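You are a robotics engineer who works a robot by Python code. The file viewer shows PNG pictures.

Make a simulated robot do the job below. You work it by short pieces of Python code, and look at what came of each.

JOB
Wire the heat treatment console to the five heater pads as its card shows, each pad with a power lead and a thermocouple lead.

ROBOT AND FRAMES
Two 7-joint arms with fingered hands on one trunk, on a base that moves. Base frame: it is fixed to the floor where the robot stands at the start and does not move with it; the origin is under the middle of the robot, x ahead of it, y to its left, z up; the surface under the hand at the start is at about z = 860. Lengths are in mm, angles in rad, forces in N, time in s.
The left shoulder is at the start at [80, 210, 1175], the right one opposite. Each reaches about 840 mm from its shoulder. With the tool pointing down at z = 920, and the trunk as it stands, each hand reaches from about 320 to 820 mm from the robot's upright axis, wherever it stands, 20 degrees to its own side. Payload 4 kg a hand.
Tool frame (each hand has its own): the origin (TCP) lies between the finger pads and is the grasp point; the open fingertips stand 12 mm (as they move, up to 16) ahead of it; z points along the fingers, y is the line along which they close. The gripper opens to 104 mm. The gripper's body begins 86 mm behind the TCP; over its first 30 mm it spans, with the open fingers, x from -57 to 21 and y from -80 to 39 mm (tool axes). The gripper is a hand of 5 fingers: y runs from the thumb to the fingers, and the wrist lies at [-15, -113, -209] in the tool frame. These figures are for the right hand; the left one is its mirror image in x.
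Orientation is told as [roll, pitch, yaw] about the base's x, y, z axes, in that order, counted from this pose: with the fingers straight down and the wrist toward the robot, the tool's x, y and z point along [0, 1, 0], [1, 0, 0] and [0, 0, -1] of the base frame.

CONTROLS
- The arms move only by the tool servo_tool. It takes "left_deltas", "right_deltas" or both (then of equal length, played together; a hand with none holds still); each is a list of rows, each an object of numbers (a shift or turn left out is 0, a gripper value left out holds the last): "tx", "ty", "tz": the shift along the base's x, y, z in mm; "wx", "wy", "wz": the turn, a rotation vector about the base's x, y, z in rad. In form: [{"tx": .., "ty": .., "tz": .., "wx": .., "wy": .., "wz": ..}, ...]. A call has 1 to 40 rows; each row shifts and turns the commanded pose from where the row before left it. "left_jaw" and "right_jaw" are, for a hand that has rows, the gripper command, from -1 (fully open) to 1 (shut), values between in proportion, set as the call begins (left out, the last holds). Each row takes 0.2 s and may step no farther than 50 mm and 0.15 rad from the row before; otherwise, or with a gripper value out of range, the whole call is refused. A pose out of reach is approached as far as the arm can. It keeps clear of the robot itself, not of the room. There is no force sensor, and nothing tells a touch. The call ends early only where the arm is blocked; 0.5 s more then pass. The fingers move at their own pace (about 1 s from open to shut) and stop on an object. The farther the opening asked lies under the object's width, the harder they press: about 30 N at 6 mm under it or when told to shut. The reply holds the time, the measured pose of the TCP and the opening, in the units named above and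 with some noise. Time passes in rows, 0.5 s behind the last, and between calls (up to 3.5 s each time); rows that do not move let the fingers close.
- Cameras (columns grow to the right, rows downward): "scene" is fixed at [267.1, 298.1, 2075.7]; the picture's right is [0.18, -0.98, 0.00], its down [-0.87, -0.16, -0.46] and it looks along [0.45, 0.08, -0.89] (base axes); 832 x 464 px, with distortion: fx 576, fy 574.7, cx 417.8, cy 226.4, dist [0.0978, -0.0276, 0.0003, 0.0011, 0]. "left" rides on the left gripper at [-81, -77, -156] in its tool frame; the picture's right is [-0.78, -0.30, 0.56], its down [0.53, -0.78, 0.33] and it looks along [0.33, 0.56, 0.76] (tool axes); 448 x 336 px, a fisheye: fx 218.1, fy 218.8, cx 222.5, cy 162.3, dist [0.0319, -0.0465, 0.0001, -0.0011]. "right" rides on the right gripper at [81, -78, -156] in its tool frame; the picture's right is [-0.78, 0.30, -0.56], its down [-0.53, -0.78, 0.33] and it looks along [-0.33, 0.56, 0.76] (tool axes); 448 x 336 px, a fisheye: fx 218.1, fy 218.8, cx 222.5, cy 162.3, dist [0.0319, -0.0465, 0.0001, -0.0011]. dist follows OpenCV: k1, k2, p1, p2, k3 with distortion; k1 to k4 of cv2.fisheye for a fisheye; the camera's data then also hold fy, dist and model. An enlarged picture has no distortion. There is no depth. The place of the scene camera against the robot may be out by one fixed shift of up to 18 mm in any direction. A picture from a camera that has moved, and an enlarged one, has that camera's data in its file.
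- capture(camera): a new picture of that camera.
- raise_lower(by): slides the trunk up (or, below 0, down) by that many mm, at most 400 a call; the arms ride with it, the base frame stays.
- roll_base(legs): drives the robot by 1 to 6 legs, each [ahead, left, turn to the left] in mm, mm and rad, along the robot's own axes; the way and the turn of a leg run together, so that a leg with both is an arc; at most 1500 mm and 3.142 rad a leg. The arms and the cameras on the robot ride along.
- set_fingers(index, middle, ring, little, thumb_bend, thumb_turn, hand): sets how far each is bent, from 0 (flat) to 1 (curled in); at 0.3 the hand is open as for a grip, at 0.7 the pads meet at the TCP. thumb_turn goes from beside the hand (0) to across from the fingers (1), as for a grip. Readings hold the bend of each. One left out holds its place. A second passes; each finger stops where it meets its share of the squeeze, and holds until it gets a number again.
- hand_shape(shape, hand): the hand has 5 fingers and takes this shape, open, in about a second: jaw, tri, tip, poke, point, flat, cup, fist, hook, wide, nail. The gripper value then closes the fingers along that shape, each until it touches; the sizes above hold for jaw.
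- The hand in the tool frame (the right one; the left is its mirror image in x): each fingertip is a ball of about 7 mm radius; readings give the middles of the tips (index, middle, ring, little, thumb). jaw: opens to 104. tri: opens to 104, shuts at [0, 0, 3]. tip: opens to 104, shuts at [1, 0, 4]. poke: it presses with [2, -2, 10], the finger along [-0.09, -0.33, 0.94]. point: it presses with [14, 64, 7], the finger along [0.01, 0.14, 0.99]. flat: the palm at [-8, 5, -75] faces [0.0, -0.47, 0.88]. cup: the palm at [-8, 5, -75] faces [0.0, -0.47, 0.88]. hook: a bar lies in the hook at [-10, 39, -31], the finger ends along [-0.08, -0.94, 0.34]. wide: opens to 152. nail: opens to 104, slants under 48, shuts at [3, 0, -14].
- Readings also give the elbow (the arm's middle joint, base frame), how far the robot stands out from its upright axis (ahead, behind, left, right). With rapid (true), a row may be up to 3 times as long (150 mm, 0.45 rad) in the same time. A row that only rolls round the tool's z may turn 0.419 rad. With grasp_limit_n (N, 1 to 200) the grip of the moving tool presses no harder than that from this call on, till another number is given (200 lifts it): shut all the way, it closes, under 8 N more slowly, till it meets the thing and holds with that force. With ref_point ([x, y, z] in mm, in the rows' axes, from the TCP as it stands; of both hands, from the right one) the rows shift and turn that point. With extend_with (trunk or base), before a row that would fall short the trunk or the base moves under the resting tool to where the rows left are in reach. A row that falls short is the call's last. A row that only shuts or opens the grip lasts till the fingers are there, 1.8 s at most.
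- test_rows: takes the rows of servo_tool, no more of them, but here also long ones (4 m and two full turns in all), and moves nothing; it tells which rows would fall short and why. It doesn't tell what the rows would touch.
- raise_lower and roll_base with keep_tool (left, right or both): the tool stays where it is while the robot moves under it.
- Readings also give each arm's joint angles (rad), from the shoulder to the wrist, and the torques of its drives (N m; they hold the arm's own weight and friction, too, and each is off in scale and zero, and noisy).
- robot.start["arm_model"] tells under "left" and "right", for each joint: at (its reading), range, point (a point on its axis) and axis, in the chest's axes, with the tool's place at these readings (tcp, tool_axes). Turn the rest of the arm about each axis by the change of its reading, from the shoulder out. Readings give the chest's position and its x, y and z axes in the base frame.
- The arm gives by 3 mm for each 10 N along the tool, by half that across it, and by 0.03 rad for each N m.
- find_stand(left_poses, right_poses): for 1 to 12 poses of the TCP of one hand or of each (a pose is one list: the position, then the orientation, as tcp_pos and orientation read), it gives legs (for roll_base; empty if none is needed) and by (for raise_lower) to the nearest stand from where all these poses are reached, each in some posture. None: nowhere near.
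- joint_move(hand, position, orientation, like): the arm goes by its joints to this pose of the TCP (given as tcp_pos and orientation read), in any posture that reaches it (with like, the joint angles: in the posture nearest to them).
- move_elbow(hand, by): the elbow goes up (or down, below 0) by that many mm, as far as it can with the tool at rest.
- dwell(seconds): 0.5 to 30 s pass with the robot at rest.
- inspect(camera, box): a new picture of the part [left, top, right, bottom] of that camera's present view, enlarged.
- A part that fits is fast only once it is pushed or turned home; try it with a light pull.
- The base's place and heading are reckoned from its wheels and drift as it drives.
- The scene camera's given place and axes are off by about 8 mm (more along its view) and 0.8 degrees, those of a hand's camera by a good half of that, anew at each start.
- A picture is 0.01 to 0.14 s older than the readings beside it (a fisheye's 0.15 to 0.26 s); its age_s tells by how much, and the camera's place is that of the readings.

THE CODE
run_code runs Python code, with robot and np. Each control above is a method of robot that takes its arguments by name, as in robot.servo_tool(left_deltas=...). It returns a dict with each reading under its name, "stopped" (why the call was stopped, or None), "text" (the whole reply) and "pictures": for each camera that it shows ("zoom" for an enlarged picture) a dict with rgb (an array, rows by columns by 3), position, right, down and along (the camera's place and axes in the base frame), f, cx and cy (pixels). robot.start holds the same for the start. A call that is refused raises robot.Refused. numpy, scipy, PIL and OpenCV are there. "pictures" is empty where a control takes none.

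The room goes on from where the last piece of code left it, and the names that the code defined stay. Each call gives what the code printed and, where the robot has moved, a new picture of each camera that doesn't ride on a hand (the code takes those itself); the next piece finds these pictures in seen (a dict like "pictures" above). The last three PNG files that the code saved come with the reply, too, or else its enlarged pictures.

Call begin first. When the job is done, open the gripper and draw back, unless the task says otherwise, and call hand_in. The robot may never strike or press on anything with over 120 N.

Request:
begin()

```text
The code runs in /workdir/runs/start0.
clock: 0.0
left_tcp_pos: [329.7, 410.9, 1042.5]
left_orientation: [-0.002, 0.002, -0.001]
left_gripper_width: 103.6
left_shape: jaw
left_bend: [0.3, 0.3, 0.3, 0.3, 0.3, 0.97]
left_fingertips: [[-5.8, 57.8, 2.9], [11.2, 58.8, 3.7], [28.2, 59.9, -0.3], [43.6, 57.2, -18.9], [0.2, -58.8, 2.0]]
left_joint angles: [-1.339, -1.161, 2.244, 2.094, 1.419, -1.696, 0.084]
left_joint torques: [-0.32, -7.96, 3.5, 0.12, -0.12, 1.19, 0.11]
left_elbow: [6.0, 468.4, 1044.5]
right_tcp_pos: [590.0, 20.1, 1040.9]
right_orientation: [-0.001, 0.001, 0.0]
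right_gripper_width: 103.7
right_shape: jaw
right_bend: [0.3, 0.3, 0.3, 0.3, 0.3, 0.97]
right_fingertips: [[5.9, 58.3, 3.4], [-11.0, 59.2, 3.8], [-27.8, 59.2, 0.2], [-43.2, 57.0, -18.5], [-0.1, -58.3, 2.1]]
right_joint angles: [-0.569, 1.094, 0.119, 1.299, -0.396, -1.77, 0.279]
right_joint torques: [-1.59, 14.71, -0.31, 4.95, 0.03, 0.78, 0.17]
right_elbow: [293.4, -68.5, 1021.6]
trunk travel left (down, up): [-550.0, 290.0]
robot x, y, heading: [0.6, -3.3, -0.001]
stands out: [665.0, 270.0, 536.0, 297.0]
chest position: [3.6, 2.1, 1174.7]
chest axes: [[1.0, 0.0, -0.002], [0.0, 1.0, -0.0017], [0.002, 0.0017, 1.0]]
at 0 s; pictures: scene
```

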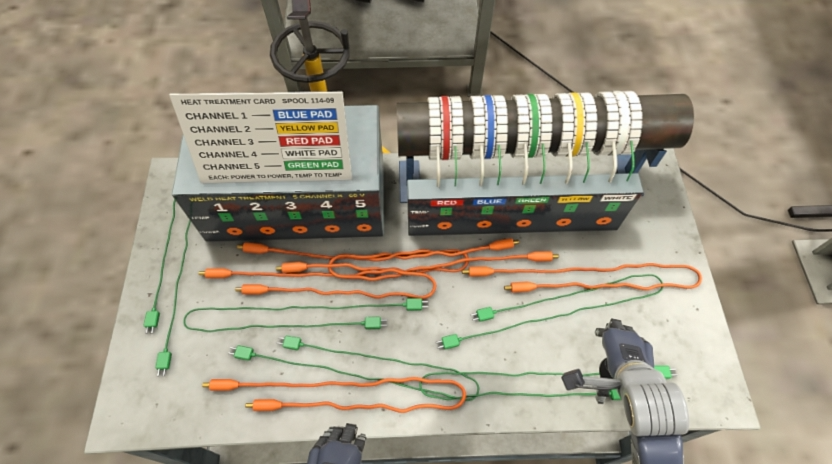

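```python
import numpy as np, cv2, json
from PIL import Image
print(robot.start.keys())
print(robot.start['arm_model'])
s=robot.start['pictures']['scene']
print({k:v for k,v in s.items() if k!='rgb'})
def save(p,name): Image.fromarray(p['rgb']).save(name)
r=robot.inspect(camera='scene',box=[160,80,400,250]); p=r['pictures']['zoom']; save(p,'a.png'); print({k:v for k,v in p.items() if k!='rgb'}, p['rgb'].shape)
r=robot.inspect(camera='scene',box=[400,130,660,250]); save(r['pictures']['zoom'],'b.png')
r=robot.inspect(camera='scene',box=[130,230,450,430]); save(r['pictures']['zoom'],'c.png')
print(r['text'])
```

```text
dict_keys(['stopped', 'text', 'clock', 'left_tcp_pos', 'left_orientation', 'left_gripper_width', 'left_shape', 'left_bend', 'left_fingertips', 'left_joint angles', 'left_joint torques', 'left_elbow', 'right_tcp_pos', 'right_orientation', 'right_gripper_width', 'right_shape', 'right_bend', 'right_fingertips', 'right_joint angles', 'right_joint torques', 'right_elbow', 'trunk travel left (down, up)', 'robot x, y, heading', 'stands out', 'chest position', 'chest axes', 'pictures', 'arm_model'])
{'left': {'at': [-1.33902, -1.16012, 2.24397, 2.09509, 1.41913, -1.69576, 0.0829], 'range': [[-1.8675, 1.8675], [-1.15192, 2.16421], [-2.56563, 2.56563], [0.03491, 2.56563], [-2.86234, 2.86234], [-2.00713, 2.00713], [-3.00197, 3.00197]], 'point': [[77.5, 207.9, 70.6], [77.6, 208.0, 0.6], [58.7, 288.4, -35.2], [0.6, 467.5, -130.3], [65.7, 439.9, -62.3], [211.2, 423.0, 79.7], [253.4, 423.1, 23.8]], 'axis': [[-0.002, -0.0017, 1.0], [-0.9733, -0.2296, -0.0024], [0.2097, -0.893, 0.3981], [0.6799, -0.1594, -0.7157], [-0.7132, 0.0828, -0.696], [-0.0655, -0.9965, -0.0514], [-0.6036, -0.0015, 0.7973]], 'slides': [False, False, False, False, False, False, False], 'tcp': [325.1, 408.4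, -129.3], 'tool_axes': [[-0.0006, 1.0, 0.0014], [1.0, 0.0006, 0.0022], [0.0022, 0.0014, -1.0]]}, 'right': {'at': [-0.56933, 1.09397, 0.11851, 1.29783, -0.39689, -1.77011, 0.27873], 'range': [[-1.8675, 1.8675], [-1.15192, 2.16421], [-2.56563, 2.56563], [0.03491, 2.56563], [-2.86234, 2.86234], [-2.00713, 2.00713], [-3.00197, 3.00197]], 'point': [[77.5, -212.1, 69.9], [77.6, -212.0, -0.1], [145.0, -168.8, -41.2], [293.5, -71.0, -154.7], [342.0, -53.6, -71.3], [470.8, 1.1, 77.1], [513.1, 1.2, 21.3]], 'axis': [[0.002, 0.0017, -1.0], [0.539, -0.8423, -0.0003], [0.7493, 0.4797, -0.4566], [0.4897, -0.8655, -0.1055], [0.6313, 0.2685, 0.7276], [0.2192, -0.9617, 0.1647], [0.6043, 0.0013, -0.7968]], 'slides': [False, False, False, False, False, False, False], 'tcp': [584.9, 16.4, -131.8], 'tool_axes': [[0.0, 1.0, 0.0016], [1.0, -0.0001, 0.0031], [0.0031, 0.0016, -1.0]]}}
{'position': array([ 267.1,  298.1, 2075.7]), 'right': array([ 0.1848, -0.9828,  0.    ]), 'down': array([-0.8735, -0.1643, -0.4582]), 'along': array([ 0.4503,  0.0847, -0.8888]), 'f': 576.0, 'cx': 417.8, 'cy': 226.4, 'fy': 574.7, 'dist': array([ 0.0978, -0.0276,  0.0003,  0.0011,  0.    ]), 'model': 'radial', 'age_s': 0.1}
{'position': array([ 267.1,  298.1, 2075.7]), 'right': array([ 0.1848, -0.9828,  0.    ]), 'down': array([-0.8735, -0.1643, -0.4582]), 'along': array([ 0.4503,  0.0847, -0.8888]), 'f': 1565.7, 'cx': 784.6, 'cy': 396.5, 'age_s': 0.1} (461, 832, 3)
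2.33 times; it has an f, cx and cy of its own
at 0 s; pictures: a.png, b.png, c.png
```

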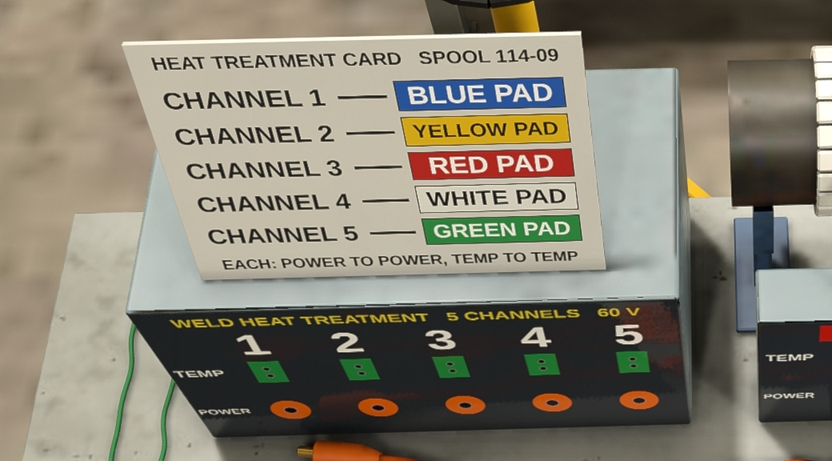

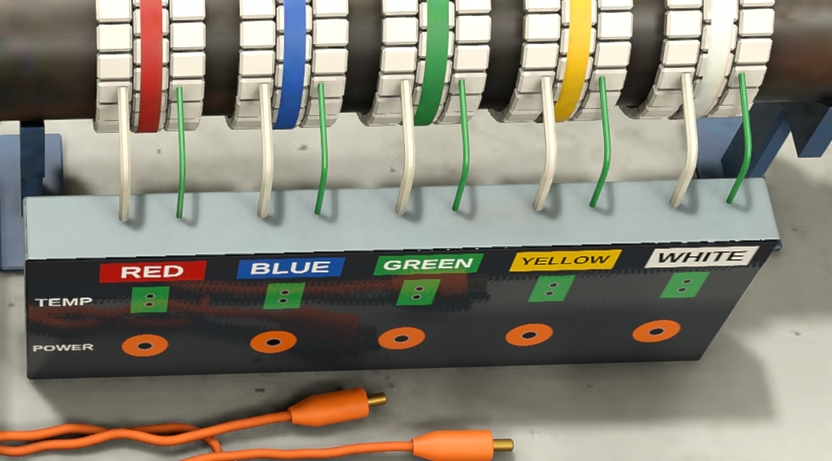

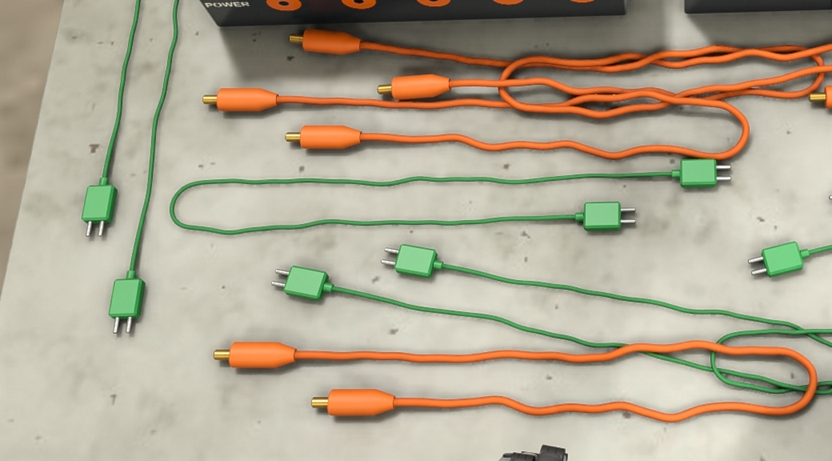

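```python
r=robot.inspect(camera='scene',box=[250,190,385,245]); save(r['pictures']['zoom'],'a.png')
r=robot.inspect(camera='scene',box=[205,315,340,390]); save(r['pictures']['zoom'],'b.png')
r=robot.inspect(camera='scene',box=[400,220,740,430]); save(r['pictures']['zoom'],'c.png')
print(r['text'])
```

```text
2.22 times; it has an f, cx and cy of its own
at 0 s; pictures: a.png, b.png, c.png
```

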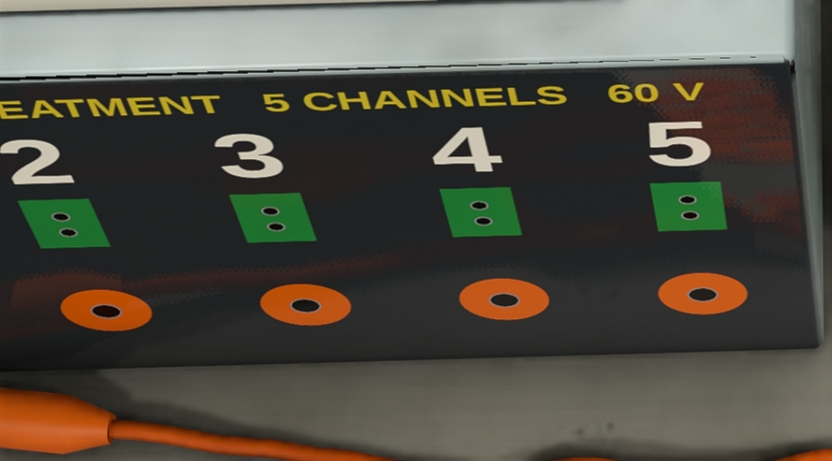

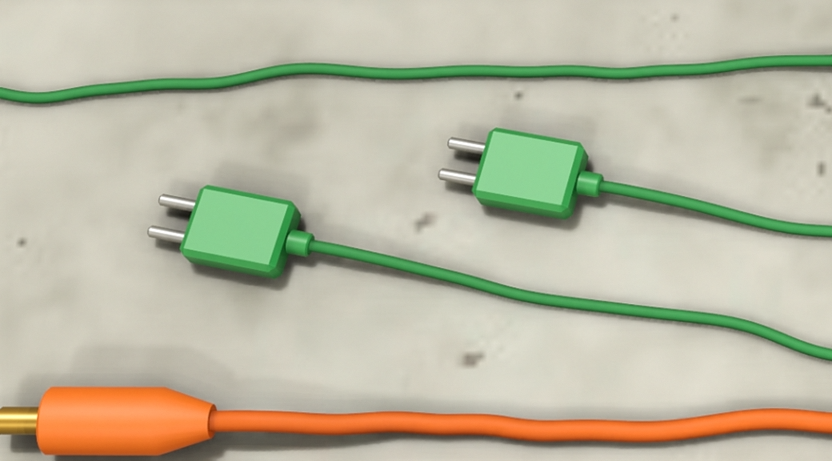

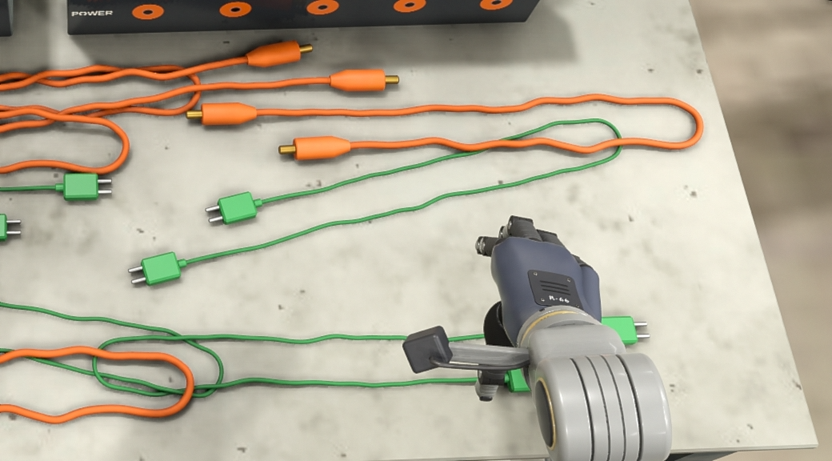

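```python
import time
from scipy.spatial.transform import Rotation as Rot
np.set_printoptions(precision=1,suppress=True,linewidth=150)
def camR(p): return np.array([p['right'],p['down'],p['along']],float)
def Kmat(p): return np.array([[p['f'],0,p['cx']],[0,p.get('fy',p['f']),p['cy']],[0,0,1.]])
def ray(p,u,v):
    pt=np.array([[[u,v]]],float)
    if 'dist' in p and p.get('model')=='radial': n=cv2.undistortPoints(pt,Kmat(p),np.array(p['dist']))[0,0]
    elif 'dist' in p: n=cv2.fisheye.undistortPoints(pt,Kmat(p),np.array(p['dist'])[:4])[0,0]
    else: n=[(u-p['cx'])/p['f'],(v-p['cy'])/p.get('fy',p['f'])]
    d=camR(p).T@np.array([n[0],n[1],1.]); return d/np.linalg.norm(d)
def onz(p,u,v,z):
    d=ray(p,u,v); o=np.array(p['position']); return o+d*(z-o[2])/d[2]
def proj(p,X):
    X=np.atleast_2d(np.array(X,float)); c=(X-np.array(p['position']))@camR(p).T
    if 'dist' in p and p.get('model')=='radial': uv=cv2.projectPoints(c,np.zeros(3),np.zeros(3),Kmat(p),np.array(p['dist']))[0][:,0]
    elif 'dist' in p: uv=cv2.fisheye.projectPoints(c[:,None],np.zeros(3),np.zeros(3),Kmat(p),np.array(p['dist'])[:4])[0][:,0]
    else: uv=np.c_[c[:,0]/c[:,2]*p['f']+p['cx'],c[:,1]/c[:,2]*p.get('fy',p['f'])+p['cy']]
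    return uv
S0=robot.start['pictures']['scene']
for n,uv in dict(tabFL=(85,452),tabFR=(759,429),tabBL=(151,158),conL=(205,241),conR=(383,235),padL=(409,235),padR=(621,229)).items(): print(n,onz(S0,*uv,860))
l=robot.capture(camera='left')['pictures']['left']; r_=robot.capture(camera='right')['pictures']['right']
print({k:v for k,v in l.items() if k!='rgb'})
Image.fromarray(cv2.resize(l['rgb'],None,fx=2,fy=2,interpolation=cv2.INTER_CUBIC)).save('a.png')
Image.fromarray(cv2.resize(r_['rgb'],None,fx=2,fy=2,interpolation=cv2.INTER_CUBIC)).save('b.png')
```

```text
tabFL [286.5 950.8 860. ]
tabFR [ 569.  -319.9  860. ]
tabBL [ 948.7 1099.8  860. ]
conL [754.4 891.7 860. ]
conR [845.4 490.3 860. ]
padL [856.7 430.1 860. ]
padR [964.2 -54.6 860. ]
{'position': array([ 251.7,  331.1, 1199.1]), 'right': array([-0.3, -0.8, -0.6]), 'down': array([-0.8,  0.5, -0.3]), 'along': array([ 0.6,  0.3, -0.8]), 'f': 218.1, 'cx': 222.5, 'cy': 162.3, 'fy': 218.8, 'dist': array([ 0., -0.,  0., -0.]), 'model': 'fisheye', 'age_s': 0.232}
at 0 s; pictures: a.png, b.png
```

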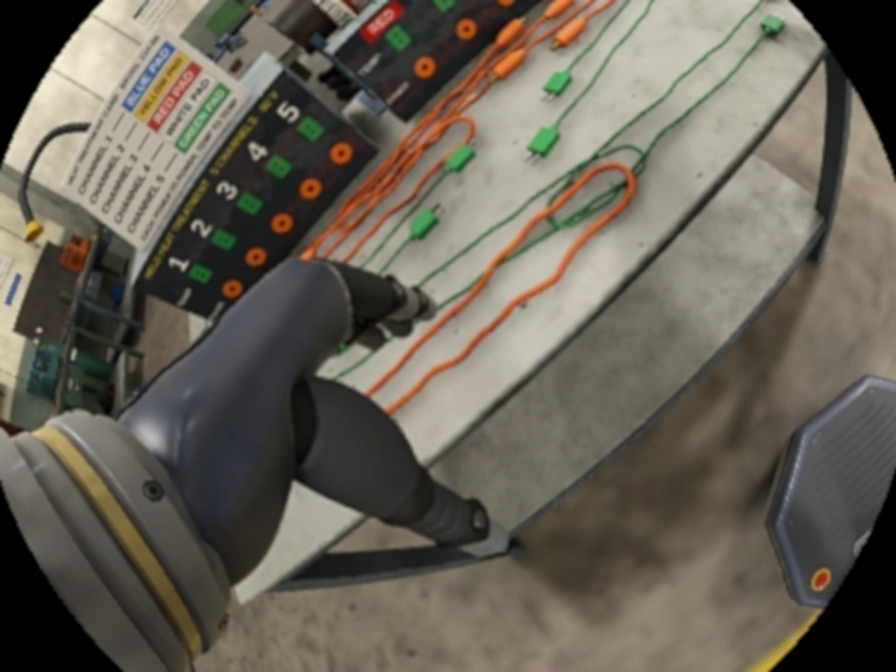

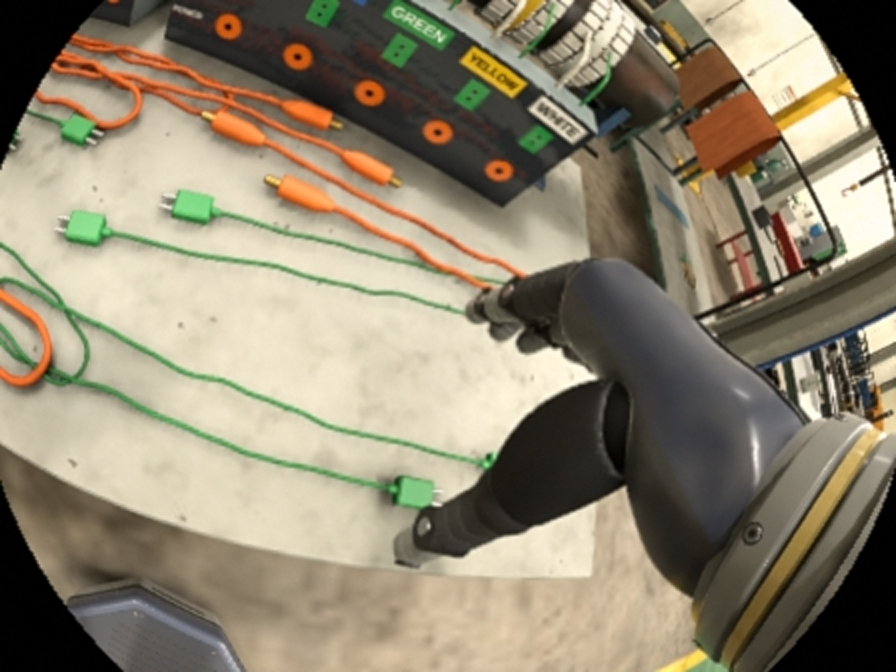

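```python
np.set_printoptions(precision=3,suppress=True,linewidth=150)
zl=robot.inspect(camera='left',box=[55,15,205,175])['pictures']['zoom']; save(zl,'a.png')
zr=robot.inspect(camera='right',box=[130,0,310,110])['pictures']['zoom']; save(zr,'b.png')
for z in (zl,zr): print({k:v for k,v in z.items() if k!='rgb'},z['rgb'].shape)
print({k:v for k,v in r_.items() if k!='rgb'})
```

```text
{'position': array([ 251.7,  331.1, 1199.1]), 'right': array([-0.297, -0.778, -0.553]), 'down': array([-0.778,  0.533, -0.332]), 'along': array([ 0.553,  0.332, -0.764]), 'f': 369.3, 'cx': 477.5, 'cy': 419.7, 'age_s': 0.232} (448, 448, 3)
{'position': array([ 511.8,  102.2, 1197. ]), 'right': array([ 0.297, -0.774,  0.559]), 'down': array([-0.777, -0.536, -0.33 ]), 'along': array([ 0.555, -0.337, -0.76 ]), 'f': 404.7, 'cx': 231.3, 'cy': 475.4, 'age_s': 0.201} (448, 448, 3)
{'position': array([ 511.8,  102.2, 1197. ]), 'right': array([ 0.297, -0.774,  0.559]), 'down': array([-0.777, -0.536, -0.33 ]), 'along': array([ 0.555, -0.337, -0.76 ]), 'f': 218.1, 'cx': 222.5, 'cy': 162.3, 'fy': 218.8, 'dist': array([ 0.032, -0.046,  0.   , -0.001]), 'model': 'fisheye', 'age_s': 0.201}
at 0 s; pictures: a.png, b.png
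```

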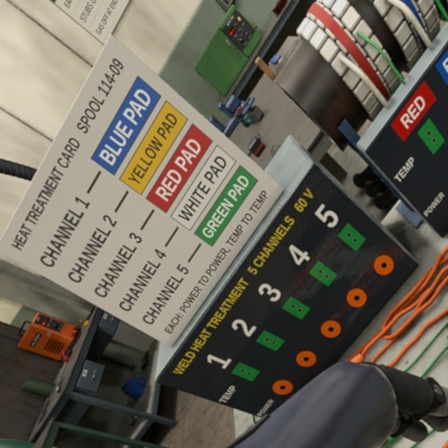

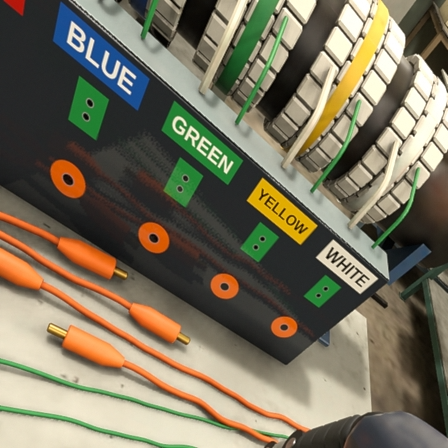

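```python
def tri(obs):
    A=np.zeros((3,3));b=np.zeros(3)
    for p,u,v in obs:
        d=ray(p,u,v);M=np.eye(3)-np.outer(d,d);A+=M;b+=M@np.array(p['position'])
    X=np.linalg.solve(A,b)
    res=[np.linalg.norm(np.cross(ray(p,u,v),X-np.array(p['position']))) for p,u,v in obs]
    return X,np.array(res)
za=robot.inspect(camera='scene',box=[160,80,400,250])['pictures']['zoom']
zb=robot.inspect(camera='scene',box=[400,130,660,250])['pictures']['zoom']
ang=np.radians(12.6)
RT=Rot.from_euler('z',ang).as_matrix()
def T(X): return RT.T@X
conP_s=[(291,409),(378,407),(465,405),(552,402),(639,400)]; conP_l=[(283,388),(306,359),(331,329),(356,298),(384,265)]
conT_s=[(269,372),(360,369),(451,367),(542,364),(633,362)]; conT_l=[(246,372),(271,341),(296,308),(323,274),(351,237)]
padP_s=[(273,342),(401,338),(529,335),(656,331)]; padP_r=[(68,179),(154,237),(224,286),(284,327)]
padT_s=[(284,296),(418,292),(551,288),(684,285)]; padT_r=[(88,109),(184,183),(260,242),(322,291)]
for a,b in zip(conP_s+conT_s,conP_l+conT_l):
    X,res=tri([(za,*a),(zl,*b)]); print(X,T(X),res)
for a,b in zip(padP_s+padT_s,padP_r+padT_r):
    X,res=tri([(zb,*a),(zr,*b)]); print(X,T(X),res)
for n,uv in dict(tabFL=(85,452),tabFR=(759,429),tabBL=(151,158),conL=(205,241),conR=(383,235),padL=(409,235),padR=(621,229)).items(): print(n,T(onz(S0,*uv,860)))
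print(T(tri([(zb,700,358),(zr,288,363)])[0]), T(tri([(zb,779,240),(zr,388,279)])[0]), T(tri([(za,692,421),(zl,419,263)])[0]), T(tri([(za,679,298),(zl,331,166)])[0]),T(tri([(za,582,32),(zl,110,35)])[0]),T(tri([(za,605,269),(zl,281,200)])[0]))
```

```text
[780.531 813.576 894.747] [939.209 623.715 894.747] [6.212 6.212]
[794.178 740.247 897.82 ] [936.532 549.175 897.82 ] [6.36 6.36]
[808.604 667.917 898.789] [934.832 475.44  898.789] [6.463 6.463]
[822.96  596.686 900.831] [933.304 402.793 900.831] [5.422 5.422]
[837.748 524.701 900.926] [932.032 329.316 900.926] [5.571 5.571]
[780.212 812.149 962.178] [938.586 622.392 962.178] [6.331 6.331]
[795.996 740.711 961.907] [938.407 549.231 961.907] [6.208 6.208]
[809.372 668.067 964.56 ] [935.614 475.419 964.56 ] [5.883 5.883]
[824.563 596.997 964.939] [934.936 402.746 964.939] [5.129 5.129]
[837.911 524.872 967.592] [932.229 329.447 967.592] [4.766 4.766]
[901.117 254.123 902.162] [934.851  51.43  902.162] [9.162 9.162]
[915.773 164.868 908.141] [929.683 -38.872 908.141] [9.36 9.36]
[929.319  77.683 913.133] [ 923.884 -126.913  913.133] [8.475 8.475]
[943.784  -7.93  918.097] [ 919.325 -213.619  918.097] [8.014 8.014]
[900.522 253.609 969.642] [934.158  51.059 969.642] [8.822 8.822]
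[916.118 164.038 973.7  ] [929.839 -39.757 973.7  ] [9.34 9.34]
[930.502  77.213 978.197] [ 924.936 -127.63   978.197] [8.805 8.805]
[945.336  -8.146 981.211] [ 920.792 -214.169  981.211] [7.513 7.513]
tabFL [487.063 865.438 860.   ]
tabFR [ 485.529 -436.337  860.   ]
tabBL [1165.807  866.337  860.   ]
conL [930.785 705.623 860.   ]
conR [932.016 294.079 860.   ]
padL [929.924 232.861 860.   ]
padR [ 929.068 -263.576  860.   ]
[ 915.675 -255.045  879.604] [ 922.856 -258.834 1033.749] [932.856 287.023 855.713] [ 947.437  281.775 1038.757] [1029.359  342.493 1253.392] [ 964.425  350.585 1057.173]
at 0 s; pictures: 012_zoom.png, 013_zoom.png
```

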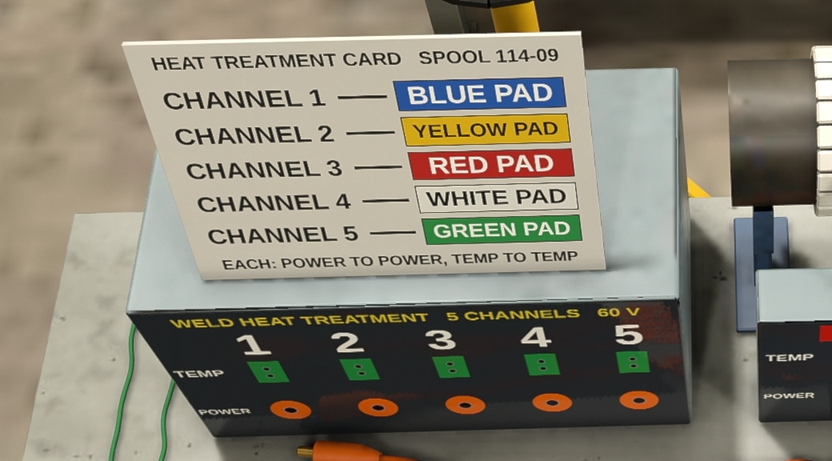

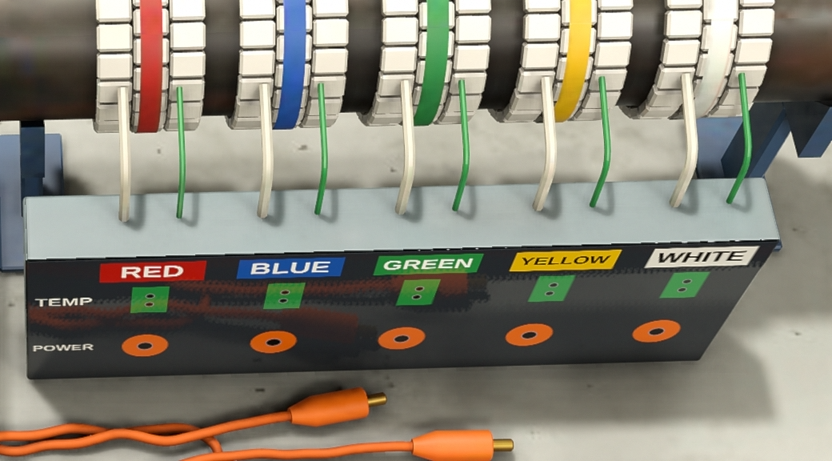

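```python
AM=robot.start['arm_model']
R0=np.array([[0,1,0],[1,0,0],[0,0,-1.]]).T
def ori2R(o): return Rot.from_euler('xyz',o).as_matrix()@R0
def R2ori(R): return Rot.from_matrix(R@R0.T).as_euler('xyz')
def rv(v): return Rot.from_rotvec(v).as_matrix()
def fk(h,q,pts=False):
    m=AM[h]; R=np.eye(3); t=np.zeros(3); P=[];A=[]
    for i in range(7):
        a=np.array(m['axis'][i]);a=a/np.linalg.norm(a);p=np.array(m['point'][i])
        P.append(R@p+t);A.append(R@a)
        th=q[i]-m['at'][i]; K=np.array([[0,-a[2],a[1]],[a[2],0,-a[0]],[-a[1],a[0],0]])
        Ri=np.eye(3)+np.sin(th)*K+(1-np.cos(th))*K@K
        t=R@(p-Ri@p)+t; R=R@Ri
    X=R@np.array(m['tcp'])+t; Rt=R@np.array(m['tool_axes']).T
    return (X,Rt,np.array(P),np.array(A)) if pts else (X,Rt)
ST=robot.start
def upd(r):
    global ST; ST=r
    if r.get('stopped'): print('STOPPED:',r['stopped'])
    return r
def show(h,r=None):
    r=r or ST
    print(h,'tcp',r[h+'_tcp_pos'],'ori',r[h+'_orientation'],'w',r[h+'_gripper_width'],'q',r[h+'_joint angles'])
for sh in ['tri','tip','nail','jaw']:
    r=upd(robot.hand_shape(shape=sh,hand='right'))
    print(sh,r['right_gripper_width'],r['right_bend'],r['right_fingertips'])
    for j in [0.3,0.55,1]:
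        r=upd(robot.servo_tool(right_deltas=[{}],right_jaw=j))
        print('  ',j,r['right_gripper_width'],r['right_bend'],r['right_fingertips'])
        if j==0.55: 
            globals()['im_'+sh]=np.hstack([robot.capture(camera='right')['pictures']['right']['rgb'],cv2.resize(robot.inspect(camera='scene',box=[560,290,700,400])['pictures']['zoom']['rgb'],(606,336))])
Image.fromarray(np.vstack([im_tri,im_tip,im_nail,im_jaw])).save('a.png')
print(r['text'])
```

```text
tri 102.3 [0.31, 0.3, 0.92, 0.92, 0.3, 0.97] [[7.4, 58.1, 2.8], [-8.5, 59.6, 3.6], [-24.2, -7.7, -49.9], [-35.5, -8.5, -55.1], [-0.1, -58.3, 2.1]]
   0.3 33.8 [0.56, 0.56, 0.95, 0.96, 0.58, 1.0] [[9.4, 25.4, 4.8], [-8.2, 24.9, 3.8], [-24.7, -6.8, -54.4], [-36.3, -8.1, -62.8], [-1.0, -25.7, 3.2]]
   0.55 23.2 [0.62, 0.62, 0.95, 0.96, 0.61, 1.0] [[9.5, 18.1, 4.3], [-9.2, 18.3, 2.9], [-25.6, -7.9, -56.3], [-36.3, -8.1, -62.8], [1.0, -17.2, 1.8]]
   1 0.0 [0.71, 0.71, 0.96, 0.97, 0.7, 1.0] [[10.1, 2.1, 3.9], [-7.7, 4.0, 2.5], [-24.8, -7.1, -57.2], [-36.1, -8.2, -64.5], [-0.2, -2.2, 1.7]]
tip 96.0 [0.34, 0.92, 0.96, 0.97, 0.33, 0.98] [[2.7, 50.2, 5.2], [-9.0, -4.0, -46.2], [-25.2, -6.8, -56.2], [-36.2, -8.4, -63.1], [-0.3, -51.4, 3.6]]
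   0.3 35.3 [0.56, 0.93, 0.95, 0.96, 0.57, 1.0] [[1.4, 25.4, 3.5], [-9.1, -4.6, -47.6], [-24.7, -6.4, -55.3], [-36.3, -7.7, -61.8], [0.0, -25.5, 2.3]]
   0.55 22.6 [0.61, 0.93, 0.95, 0.96, 0.62, 1.0] [[0.2, 17.7, 5.0], [-9.1, -4.6, -47.6], [-24.7, -6.4, -55.3], [-36.3, -8.3, -61.7], [-0.1, -19.5, 2.8]]
   1 0.0 [0.7, 0.93, 0.96, 0.97, 0.7, 1.0] [[1.9, 4.4, 3.6], [-8.5, -4.3, -47.7], [-25.0, -7.0, -55.9], [-35.9, -8.0, -63.0], [-0.1, -5.7, 3.1]]
nail 95.5 [0.32, 0.93, 0.96, 0.97, 0.32, 0.99] [[0.2, 56.9, 3.4], [-8.7, -4.6, -46.5], [-25.0, -7.0, -55.9], [-35.9, -8.0, -63.0], [-0.8, -56.5, 2.6]]
   0.3 34.5 [0.69, 0.93, 0.95, 0.97, 0.47, 1.0] [[2.2, 23.3, -13.8], [-8.7, -3.7, -47.9], [-25.0, -7.0, -55.9], [-36.0, -7.8, -61.9], [1.4, -24.2, -14.8]]
   0.55 21.7 [0.72, 0.93, 0.95, 0.96, 0.5, 1.0] [[2.1, 17.5, -13.5], [-8.7, -3.7, -47.9], [-25.0, -7.0, -55.9], [-37.1, -8.0, -62.8], [1.7, -18.8, -15.0]]
   1 0.0 [0.76, 0.93, 0.95, 0.96, 0.51, 1.0] [[3.9, 4.0, -12.9], [-8.7, -3.7, -47.9], [-25.4, -6.6, -55.1], [-36.4, -8.7, -62.4], [1.9, -7.0, -14.7]]
jaw 93.3 [0.31, 0.37, 0.34, 0.41, 0.34, 0.98] [[5.0, 57.0, 3.2], [-11.0, 50.7, 4.3], [-29.5, 53.4, 1.7], [-42.7, 48.3, -15.2], [0.8, -54.8, 3.0]]
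   0.3 34.3 [0.56, 0.56, 0.56, 0.56, 0.57, 1.0] [[5.8, 25.3, 3.4], [-11.3, 25.2, 3.8], [-28.5, 25.9, 1.5], [-42.9, 27.7, -12.3], [-0.4, -25.1, 3.4]]
   0.55 22.4 [0.61, 0.61, 0.61, 0.61, 0.61, 1.0] [[5.8, 19.3, 3.7], [-11.1, 19.8, 3.4], [-26.8, 19.4, 0.8], [-43.2, 21.8, -11.7], [0.4, -18.8, 2.7]]
   1 0.0 [0.7, 0.71, 0.71, 0.71, 0.7, 1.0] [[5.5, 3.2, 4.2], [-10.5, 1.5, 2.4], [-27.3, 3.6, -0.3], [-43.2, 6.2, -11.2], [-0.2, -4.9, 2.2]]
clock: 21.8
left_tcp_pos: [330.0, 410.8, 1042.6]
left_orientation: [-0.003, 0.003, -0.001]
left_gripper_width: 103.6
left_shape: jaw
left_bend: [0.3, 0.3, 0.3, 0.3, 0.3, 0.97]
left_fingertips: [[-5.8, 57.8, 2.9], [11.2, 58.8, 3.7], [28.2, 59.9, -0.3], [43.6, 57.2, -18.9], [0.2, -58.8, 2.0]]
left_joint angles: [-1.34, -1.162, 2.244, 2.093, 1.419, -1.696, 0.084]
left_joint torques: [-0.52, -8.17, 3.67, 0.25, -0.06, 1.22, 0.14]
left_elbow: [3.2, 470.4, 1043.1]
right_tcp_pos: [587.9, 18.6, 1041.0]
right_orientation: [-0.003, 0.001, 0.0]
right_gripper_width: 0.0
right_shape: jaw
right_bend: [0.7, 0.71, 0.71, 0.71, 0.7, 1.0]
right_fingertips: [[5.5, 3.2, 4.2], [-10.5, 1.5, 2.4], [-27.3, 3.6, -0.3], [-43.2, 6.2, -11.2], [-0.2, -4.9, 2.2]]
right_joint angles: [-0.567, 1.093, 0.119, 1.304, -0.396, -1.777, 0.276]
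right_joint torques: [-1.07, 14.67, -0.06, 4.9, 0.02, 0.69, 0.12]
right_elbow: [293.8, -69.3, 1021.4]
right joints allow a turn about the tool's z of: [1.396, -2.094]
trunk travel left (down, up): [-550.0, 290.0]
robot x, y, heading: [0.6, -3.3, -0.001]
stands out: [633.0, 270.0, 536.0, 297.0]
chest position: [3.6, 2.1, 1174.7]
chest axes: [[1.0, 0.0, -0.002], [0.0, 1.0, -0.0017], [0.002, 0.0017, 1.0]]
at 22 s; pictures: scene, a.png
```

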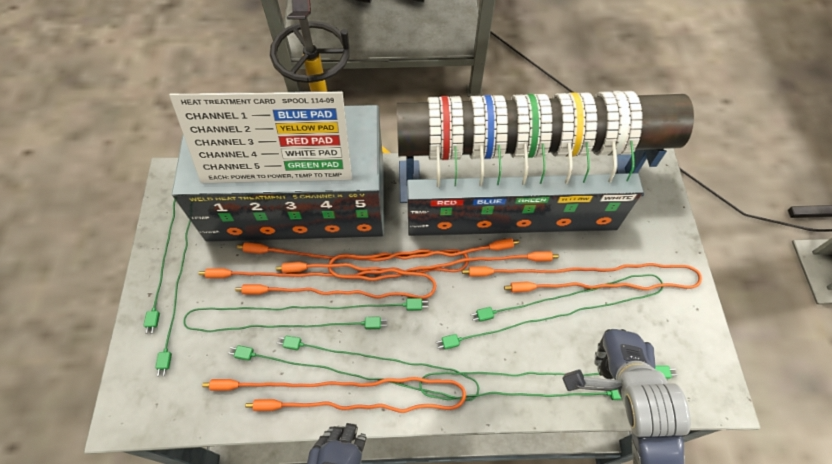

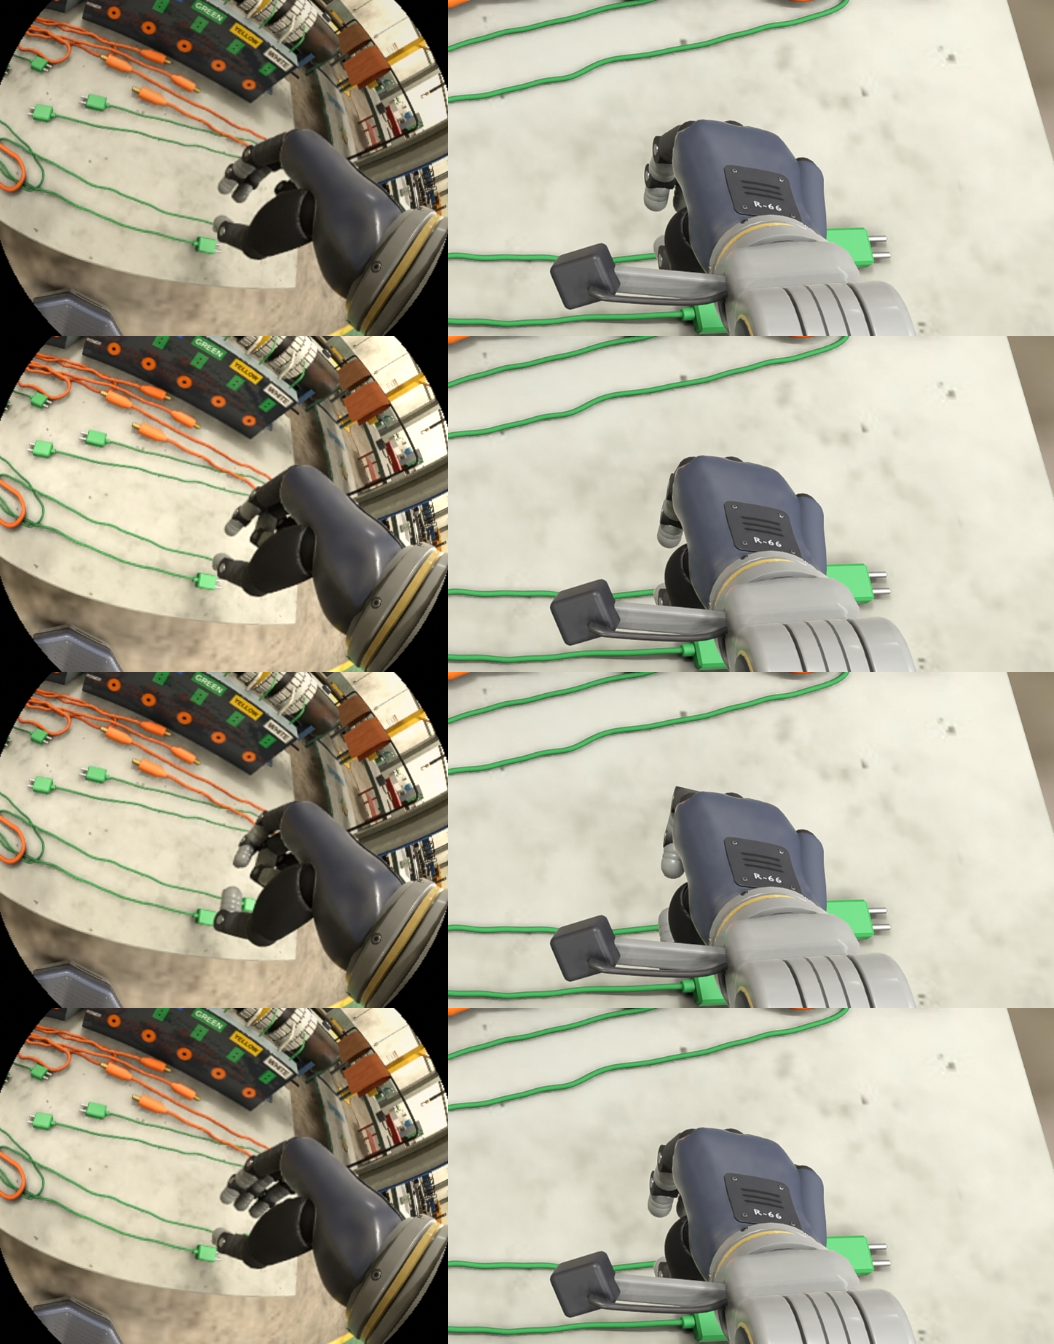

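```python
from scipy.optimize import least_squares
def Rx(a): return rv([a,0,0])
def Ry(a): return rv([0,a,0])
def Rz(a): return rv([0,0,a])
D=np.radians
def Rins(h,a,phi):
    # tool rotation in table frame, plug pointing +X
    if h=='right':
        B=np.array([[1,0,0],[0,-1,0],[0,0,-1.]]).T
        return Rx(phi)@B@Ry(a)
    else:
        B=np.array([[-1,0,0],[0,1,0],[0,0,-1.]]).T
        return Rx(-phi)@B@Ry(-a)
print(Rins('right',D(20),0).T@[1,0,0],Rins('left',D(20),0).T@[1,0,0])
def ik(h,X,R,q0,iters=60,wc=0.0):
    rg=np.array(AM[h]['range']); q=np.clip(np.array(q0,float),rg[:,0],rg[:,1]); mid=rg.mean(1); half=(rg[:,1]-rg[:,0])/2
    for it in range(iters):
        x,r,P,A=fk(h,q,True)
        e=np.r_[(X-x)/300,Rot.from_matrix(R@r.T).as_rotvec()]
        J=np.vstack([np.cross(A,x-P).T/300,A.T])
        Jp=J.T@np.linalg.inv(J@J.T+1e-4*np.eye(6))
        g=-((q-mid)/half)**5*wc
        dq=Jp@e+(np.eye(7)-Jp@J)@g*(it<iters-8)
        n=np.abs(dq).max()
        if n>0.3: dq*=0.3/n
        q=np.clip(q+dq,rg[:,0],rg[:,1])
        if wc==0 and np.abs(e).max()<1e-4: break
    x,r=fk(h,q); err=np.linalg.norm(X-x)+300*np.linalg.norm(Rot.from_matrix(R@r.T).as_rotvec())
    return q,err,np.min(np.minimum(q-rg[:,0],rg[:,1]-q))
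qR=np.array(AM['right']['at']); 
for nm,z,phis in (('power',905,(0,30,50,70)),('temp',970,(90,))):
  for phi in phis:
    for a in (10,25):
      out=[]
      for dy in (-250,-100,50,200):
        X=np.array([885-150,dy,z-1175.]); q,err,mg=ik('right',X,Rins('right',D(a),D(phi)),qR,wc=0.3)
        out.append((dy,round(err),round(mg,2)))
      print(nm,phi,a,out,q)
zc=robot.inspect(camera='scene',box=[195,320,325,420])['pictures']['zoom']; save(zc,'a.png')
```

```text
[0.94  0.    0.342] [-0.94   0.     0.342]
power 0 10 [(-250, 100, np.float64(0.0)), (-100, 358, np.float64(0.0)), (50, 614, np.float64(0.0)), (200, 712, np.float64(0.0))] [-0.627  2.024  0.185  0.035 -0.738 -1.478  2.582]
power 0 25 [(-250, 0, np.float64(0.51)), (-100, 154, np.float64(0.0)), (50, 478, np.float64(0.0)), (200, 541, np.float64(0.0))] [-0.715  1.848  0.133  0.035 -0.861 -1.435  2.721]
power 30 10 [(-250, 62, np.float64(0.0)), (-100, 38, np.float64(0.0)), (50, 198, np.float64(0.0)), (200, 602, np.float64(0.0))] [-0.454  1.922  0.36   0.035 -0.554 -1.183  2.432]
power 30 25 [(-250, 0, np.float64(0.59)), (-100, 0, np.float64(0.47)), (50, 292, np.float64(0.0)), (200, 503, np.float64(0.0))] [-0.549  1.811  0.303  0.035 -0.711 -1.094  2.705]
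power 50 10 [(-250, 75, np.float64(0.0)), (-100, 225, np.float64(0.0)), (50, 50, np.float64(0.0)), (200, 329, np.float64(0.0))] [-0.394  1.695  0.512  0.035 -0.396 -1.123  2.204]
power 50 25 [(-250, 0, np.float64(0.49)), (-100, 0, np.float64(0.57)), (50, 0, np.float64(0.18)), (200, 152, np.float64(0.0))] [-0.518  1.552  0.491  0.035 -0.546 -1.037  2.459]
power 70 10 [(-250, 336, np.float64(0.0)), (-100, 232, np.float64(0.0)), (50, 223, np.float64(0.0)), (200, 462, np.float64(0.0))] [-0.218  1.654  0.679  0.035 -0.214 -0.853  2.01 ]
power 70 25 [(-250, 0, np.float64(0.22)), (-100, 0, np.float64(0.53)), (50, 0, np.float64(0.38)), (200, 349, np.float64(0.0))] [-0.328  1.561  0.679  0.035 -0.389 -0.696  2.322]
temp 90 10 [(-250, 394, np.float64(0.0)), (-100, 262, np.float64(0.0)), (50, 270, np.float64(0.0)), (200, 84, np.float64(0.0))] [-0.294  1.456  0.868  0.035  0.025 -1.089  1.773]
temp 90 25 [(-250, 125, np.float64(0.0)), (-100, 0, np.float64(0.51)), (50, 0, np.float64(0.5)), (200, 25, np.float64(0.0))] [-0.391  1.416  0.96   0.035 -0.143 -0.837  2.008]
at 22 s; pictures: a.png
```

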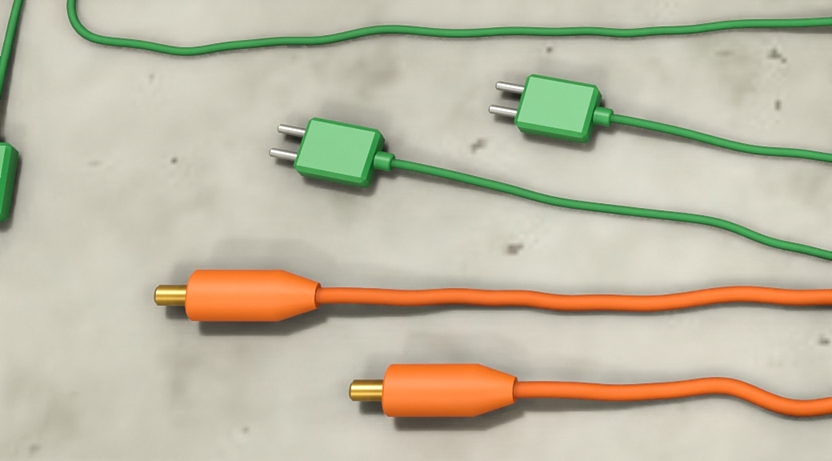

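```python
f=lambda u,v,z=871: T(onz(zc,u,v,z))
print('pin',np.linalg.norm(f(154,295)-f(187,295)),'cyl',np.linalg.norm(f(278,295)-f(187,295)),'body',np.linalg.norm(f(319,295)-f(187,295)),'dia',np.linalg.norm(f(230,270)-f(230,321)),'pindia',np.linalg.norm(f(170,285)-f(170,305)))
print('g len',np.linalg.norm(f(311,120)-f(383,130)),'wid',np.linalg.norm(f(345,122)-f(336,180)),'pins',np.linalg.norm(f(279,128)-f(270,152)),'pinlen',np.linalg.norm(f(270,152)-f(296,156)))
def chest(bx,by,hd,z): return np.array([bx,by,z]),Rz(hd)
def ikT(h,X,R,stand,q0,wc=0.3):
    c,Rc=chest(*stand); q,err,mg=ik(h,Rc.T@(X-c),Rc.T@R,q0,wc=wc)
    P=fk(h,q,True)[2]; el=Rc@P[3]+c
    return q,err,mg,el
for nm,z,phis in (('power',905,(0,30,50)),('temp',970,(90,))):
  for phi in phis:
    for a in (10,20):
      for hd in (0,20,40):
        out=[]
        for dy in (-300,-200,-100,0,100,200,300):
          q,err,mg,el=ikT('right',np.array([895,dy,z]),Rins('right',D(a),D(phi)),(160,0,D(hd),1130),qR)
          out.append('%d:%s'%(dy,'--' if err>2 else '%.2f/%d'%(mg,el[2])))
        print(nm,phi,a,hd,out)
```

```text
pin 14.675001268548206 cyl 40.46742774054223 body 58.70000507419315 dia 22.656671264795136 pindia 8.900666094742036
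g len 33.9183206110421 wid 26.754926929278607 pins 11.381610977441508 pinlen 12.254216073814051
power 0 10 0 ['-300:--', '-200:--', '-100:--', '0:--', '100:--', '200:--', '300:--']
power 0 10 20 ['-300:0.58/1030', '-200:0.50/1041', '-100:0.39/1057', '0:--', '100:--', '200:--', '300:--']
power 0 10 40 ['-300:0.67/1018', '-200:0.61/1026', '-100:0.52/1038', '0:0.41/1055', '100:0.24/1077', '200:--', '300:--']
power 0 20 0 ['-300:0.44/1035', '-200:0.28/1054', '-100:--', '0:--', '100:--', '200:--', '300:--']
power 0 20 20 ['-300:0.70/999', '-200:0.63/1010', '-100:0.53/1026', '0:0.36/1054', '100:--', '200:--', '300:--']
power 0 20 40 ['-300:0.76/990', '-200:0.71/996', '-100:0.64/1008', '0:0.53/1025', '100:0.38/1049', '200:--', '300:--']
power 30 10 0 ['-300:--', '-200:--', '-100:--', '0:--', '100:--', '200:--', '300:--']
power 30 10 20 ['-300:0.47/1084', '-200:0.47/1089', '-100:0.46/1089', '0:0.43/1087', '100:--', '200:--', '300:--']
power 30 10 40 ['-300:0.50/1095', '-200:0.51/1100', '-100:0.51/1102', '0:0.50/1101', '100:0.46/1098', '200:0.39/1094', '300:--']
power 30 20 0 ['-300:0.39/1068', '-200:0.46/1064', '-100:0.32/1073', '0:--', '100:--', '200:--', '300:--']
power 30 20 20 ['-300:0.57/1067', '-200:0.58/1069', '-100:0.57/1069', '0:0.55/1068', '100:0.43/1075', '200:--', '300:--']
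power 30 20 40 ['-300:0.58/1079', '-200:0.60/1081', '-100:0.61/1080', '0:0.60/1078', '100:0.57/1076', '200:0.52/1077', '300:--']
power 50 10 0 ['-300:--', '-200:--', '-100:--', '0:--', '100:--', '200:--', '300:--']
power 50 10 20 ['-300:0.36/1091', '-200:0.38/1100', '-100:0.42/1099', '0:0.44/1088', '100:0.47/1079', '200:--', '300:--']
power 50 10 40 ['-300:0.34/1109', '-200:0.38/1124', '-100:0.42/1126', '0:0.45/1120', '100:0.48/1107', '200:0.50/1090', '300:0.23/1091']
power 50 20 0 ['-300:0.13/1090', '-200:0.42/1068', '-100:0.44/1065', '0:0.25/1078', '100:--', '200:--', '300:--']
power 50 20 20 ['-300:0.44/1086', '-200:0.47/1091', '-100:0.51/1086', '0:0.54/1075', '100:0.59/1067', '200:0.28/1079', '300:--']
power 50 20 40 ['-300:0.42/1106', '-200:0.46/1115', '-100:0.50/1112', '0:0.53/1102', '100:0.57/1087', '200:0.61/1076', '300:0.52/1076']
temp 90 10 0 ['-300:--', '-200:--', '-100:--', '0:--', '100:--', '200:--', '300:--']
temp 90 10 20 ['-300:--', '-200:0.16/1084', '-100:0.16/1091', '0:0.23/1077', '100:0.37/1058', '200:0.52/1058', '300:--']
temp 90 10 40 ['-300:--', '-200:0.03/1118', '-100:0.11/1154', '0:0.18/1154', '100:0.24/1125', '200:0.34/1076', '300:0.55/1057']
temp 90 20 0 ['-300:--', '-200:--', '-100:0.38/1065', '0:0.44/1060', '100:0.28/1069', '200:--', '300:--']
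temp 90 20 20 ['-300:0.03/1093', '-200:0.16/1101', '-100:0.21/1105', '0:0.29/1080', '100:0.44/1057', '200:0.65/1054', '300:0.38/1069']
temp 90 20 40 ['-300:0.12/1093', '-200:0.11/1146', '-100:0.17/1163', '0:0.23/1153', '100:0.30/1114', '200:0.44/1071', '300:0.65/1058']
at 22 s; pictures: none, as the robot has not moved
```

```python
P=[]
for i in range(6):
    r=robot.capture(camera='right'); p=r['pictures']['right']; P.append(np.r_[p['position'],p['along'],r.get('right_tcp_pos',[0,0,0])])
print(np.array(P)); print(r.keys())
P=[]
for i in range(6):
    r=upd(robot.dwell(seconds=0.5)); p=robot.capture(camera='right')['pictures']['right'];P.append(np.r_[r['right_tcp_pos'],r['right_orientation'],p['position']])
print(np.array(P))
P=[]
for i in range(6):
    r=upd(robot.servo_tool(right_deltas=[{}]));P.append(np.r_[r['right_tcp_pos'],r['right_orientation']])
print(np.array(P))
l=robot.capture(camera='left')['pictures']['left']; r_=robot.capture(camera='right')['pictures']['right']
for z in (100,200,300):
    print(z,[onz(l,u/2,v/2,z).round() for u,v in [(868,378),(808,415),(770,520),(790,595)]],[onz(r_,u/2,v/2,z).round() for u,v in [(70,600),(128,582),(205,615),(245,670)]])
```

```text
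[[ 510.7     99.1   1195.       0.555   -0.336   -0.761    0.       0.       0.   ]
 [ 510.7     99.1   1195.       0.555   -0.336   -0.761    0.       0.       0.   ]
 [ 510.7     99.1   1195.       0.555   -0.336   -0.761    0.       0.       0.   ]
 [ 510.7     99.1   1195.       0.555   -0.336   -0.761    0.       0.       0.   ]
 [ 510.7     99.1   1195.       0.555   -0.336   -0.761    0.       0.       0.   ]
 [ 510.7     99.1   1195.       0.555   -0.336   -0.761    0.       0.       0.   ]]
dict_keys(['stopped', 'text', 'taken', 'pictures'])
[[ 587.9     18.6   1041.      -0.003    0.001    0.     510.7     99.1   1195.   ]
 [ 587.9     18.6   1041.      -0.003    0.001    0.     510.7     99.1   1195.   ]
 [ 587.9     18.6   1041.      -0.003    0.001    0.     510.7     99.1   1195.   ]
 [ 587.9     18.6   1041.      -0.003    0.001    0.     510.7     99.1   1195.   ]
 [ 587.9     18.6   1041.      -0.003    0.001    0.     510.7     99.1   1195.   ]
 [ 587.9     18.6   1041.      -0.003    0.001    0.     510.7     99.1   1195.   ]]
[[ 587.9     18.6   1041.      -0.003    0.001    0.   ]
 [ 587.9     18.6   1041.      -0.003    0.001    0.   ]
 [ 587.9     18.6   1041.      -0.003    0.001    0.   ]
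 [ 587.9     18.6   1041.      -0.003    0.001    0.   ]
 [ 587.9     18.6   1041.      -0.003    0.001    0.   ]
 [ 587.9     18.7   1041.      -0.003    0.001    0.   ]]
100 [array([ 221., -163.,  100.]), array([252.,  37., 100.]), array([ 89., 233., 100.]), array([-122.,  248.,  100.])] [array([ 70., 245., 100.]), array([220., 119., 100.]), array([238., -79., 100.]), array([ 132., -216.,  100.])]
200 [array([ 223., -118.,  200.]), array([252.,  63., 200.]), array([104., 242., 200.]), array([-88., 256., 200.])] [array([110., 232., 200.]), array([247., 117., 200.]), array([263., -62., 200.]), array([ 166., -187.,  200.])]
300 [array([226., -73., 300.]), array([252.,  90., 300.]), array([119., 251., 300.]), array([-54., 263., 300.])] [array([150., 219., 300.]), array([273., 115., 300.]), array([288., -46., 300.]), array([ 201., -159.,  300.])]
at 27 s; pictures: scene
```

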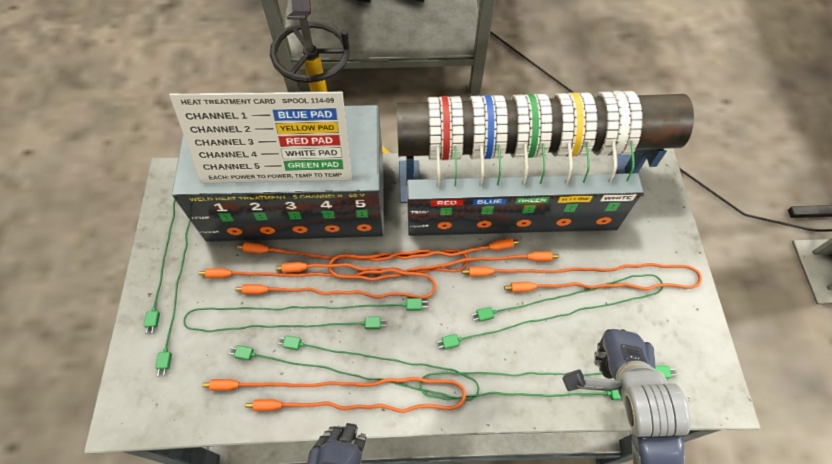

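```python
print(fk('left',qR)[0],fk('right',qR)[0])
# frame: odom = G_R @ Xtable + G_t
G={'ang':np.radians(12.6),'t':np.zeros(3)}
def GR(): return Rz(G['ang'])
def t2o(X): return GR()@np.array(X,float)+G['t']
def o2t(X): return GR().T@(np.array(X,float)-G['t'])
def poseO(h,r=None):
    r=r or ST; return np.array(r[h+'_tcp_pos']),ori2R(r[h+'_orientation'])
def poseT(h):
    X,R=poseO(h); return o2t(X),GR().T@R
def standT():
    x,y,hd=ST['robot x, y, heading']; p=o2t([x,y,0]); return p[0],p[1],hd-G['ang'],ST['chest position'][2]
def qof(h): return np.array(ST[h+'_joint angles'])
def drive(bx,by,hd,keep=None):
    x,y,h0,_=standT(); dth=hd-h0
    d=np.array([bx-x,by-y,0.]); legs=[]
    if np.hypot(*d[:2])>3:
        dl=Rz(h0).T@d; legs.append([float(dl[0]),float(dl[1]),0.])
    if abs(dth)>0.01: legs.append([0.,0.,float(dth)])
    if not legs: return
    kw={} if keep is None else {'keep_tool':keep}
    r=upd(robot.roll_base(legs=legs,**kw)); return r
r=upd(robot.hand_shape(shape='tri',hand='right')); r=upd(robot.hand_shape(shape='tri',hand='left'))
print(robot.test_rows(left_deltas=[{'tx':150,'ty':-150,'tz':50}])['text'])
r=upd(robot.joint_move(hand='left',position=[480,250,1090],orientation=[0,0,0],like=[0.3,0.9,0.1,1.7,-0.2,-1.7,0.2])); show('left'); print(r['text'])
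```

```text
[ 584.884  -20.084 -131.912] [ 584.9   16.4 -131.8]
left hand would fall short: row 1 (row 1: joint 1, 2 at its end (1 is at the shoulder); short by 110.0 mm and 0.0 rad; another posture of the arm reaches the last pose; with extend_with the robot looks for a place from which the rows are in reach)
left fingertips at the last pose, as now bent (base frame): [[536.0, 253.0, 1091.0], [537.0, 270.0, 1090.0], [471.0, 286.0, 1147.0], [469.0, 298.0, 1151.0], [419.0, 261.0, 1092.0]]
Traceback (most recent call last):
  File "code10", line 25, in <module>
    r=upd(robot.joint_move(hand='left',position=[480,250,1090],orientation=[0,0,0],like=[0.3,0.9,0.1,1.7,-0.2,-1.7,0.2])); show('left'); print(r['text'])
          ~~~~~~~~~~~~~~~~^^^^^^^^^^^^^^^^^^^^^^^^^^^^^^^^^^^^^^^^^^^^^^^^^^^^^^^^^^^^^^^^^^^^^^^^^^^^^^^^^^^^^^^^^^^^^^
Refused: it found no way there; nothing moved
at 28 s; pictures: scene
```

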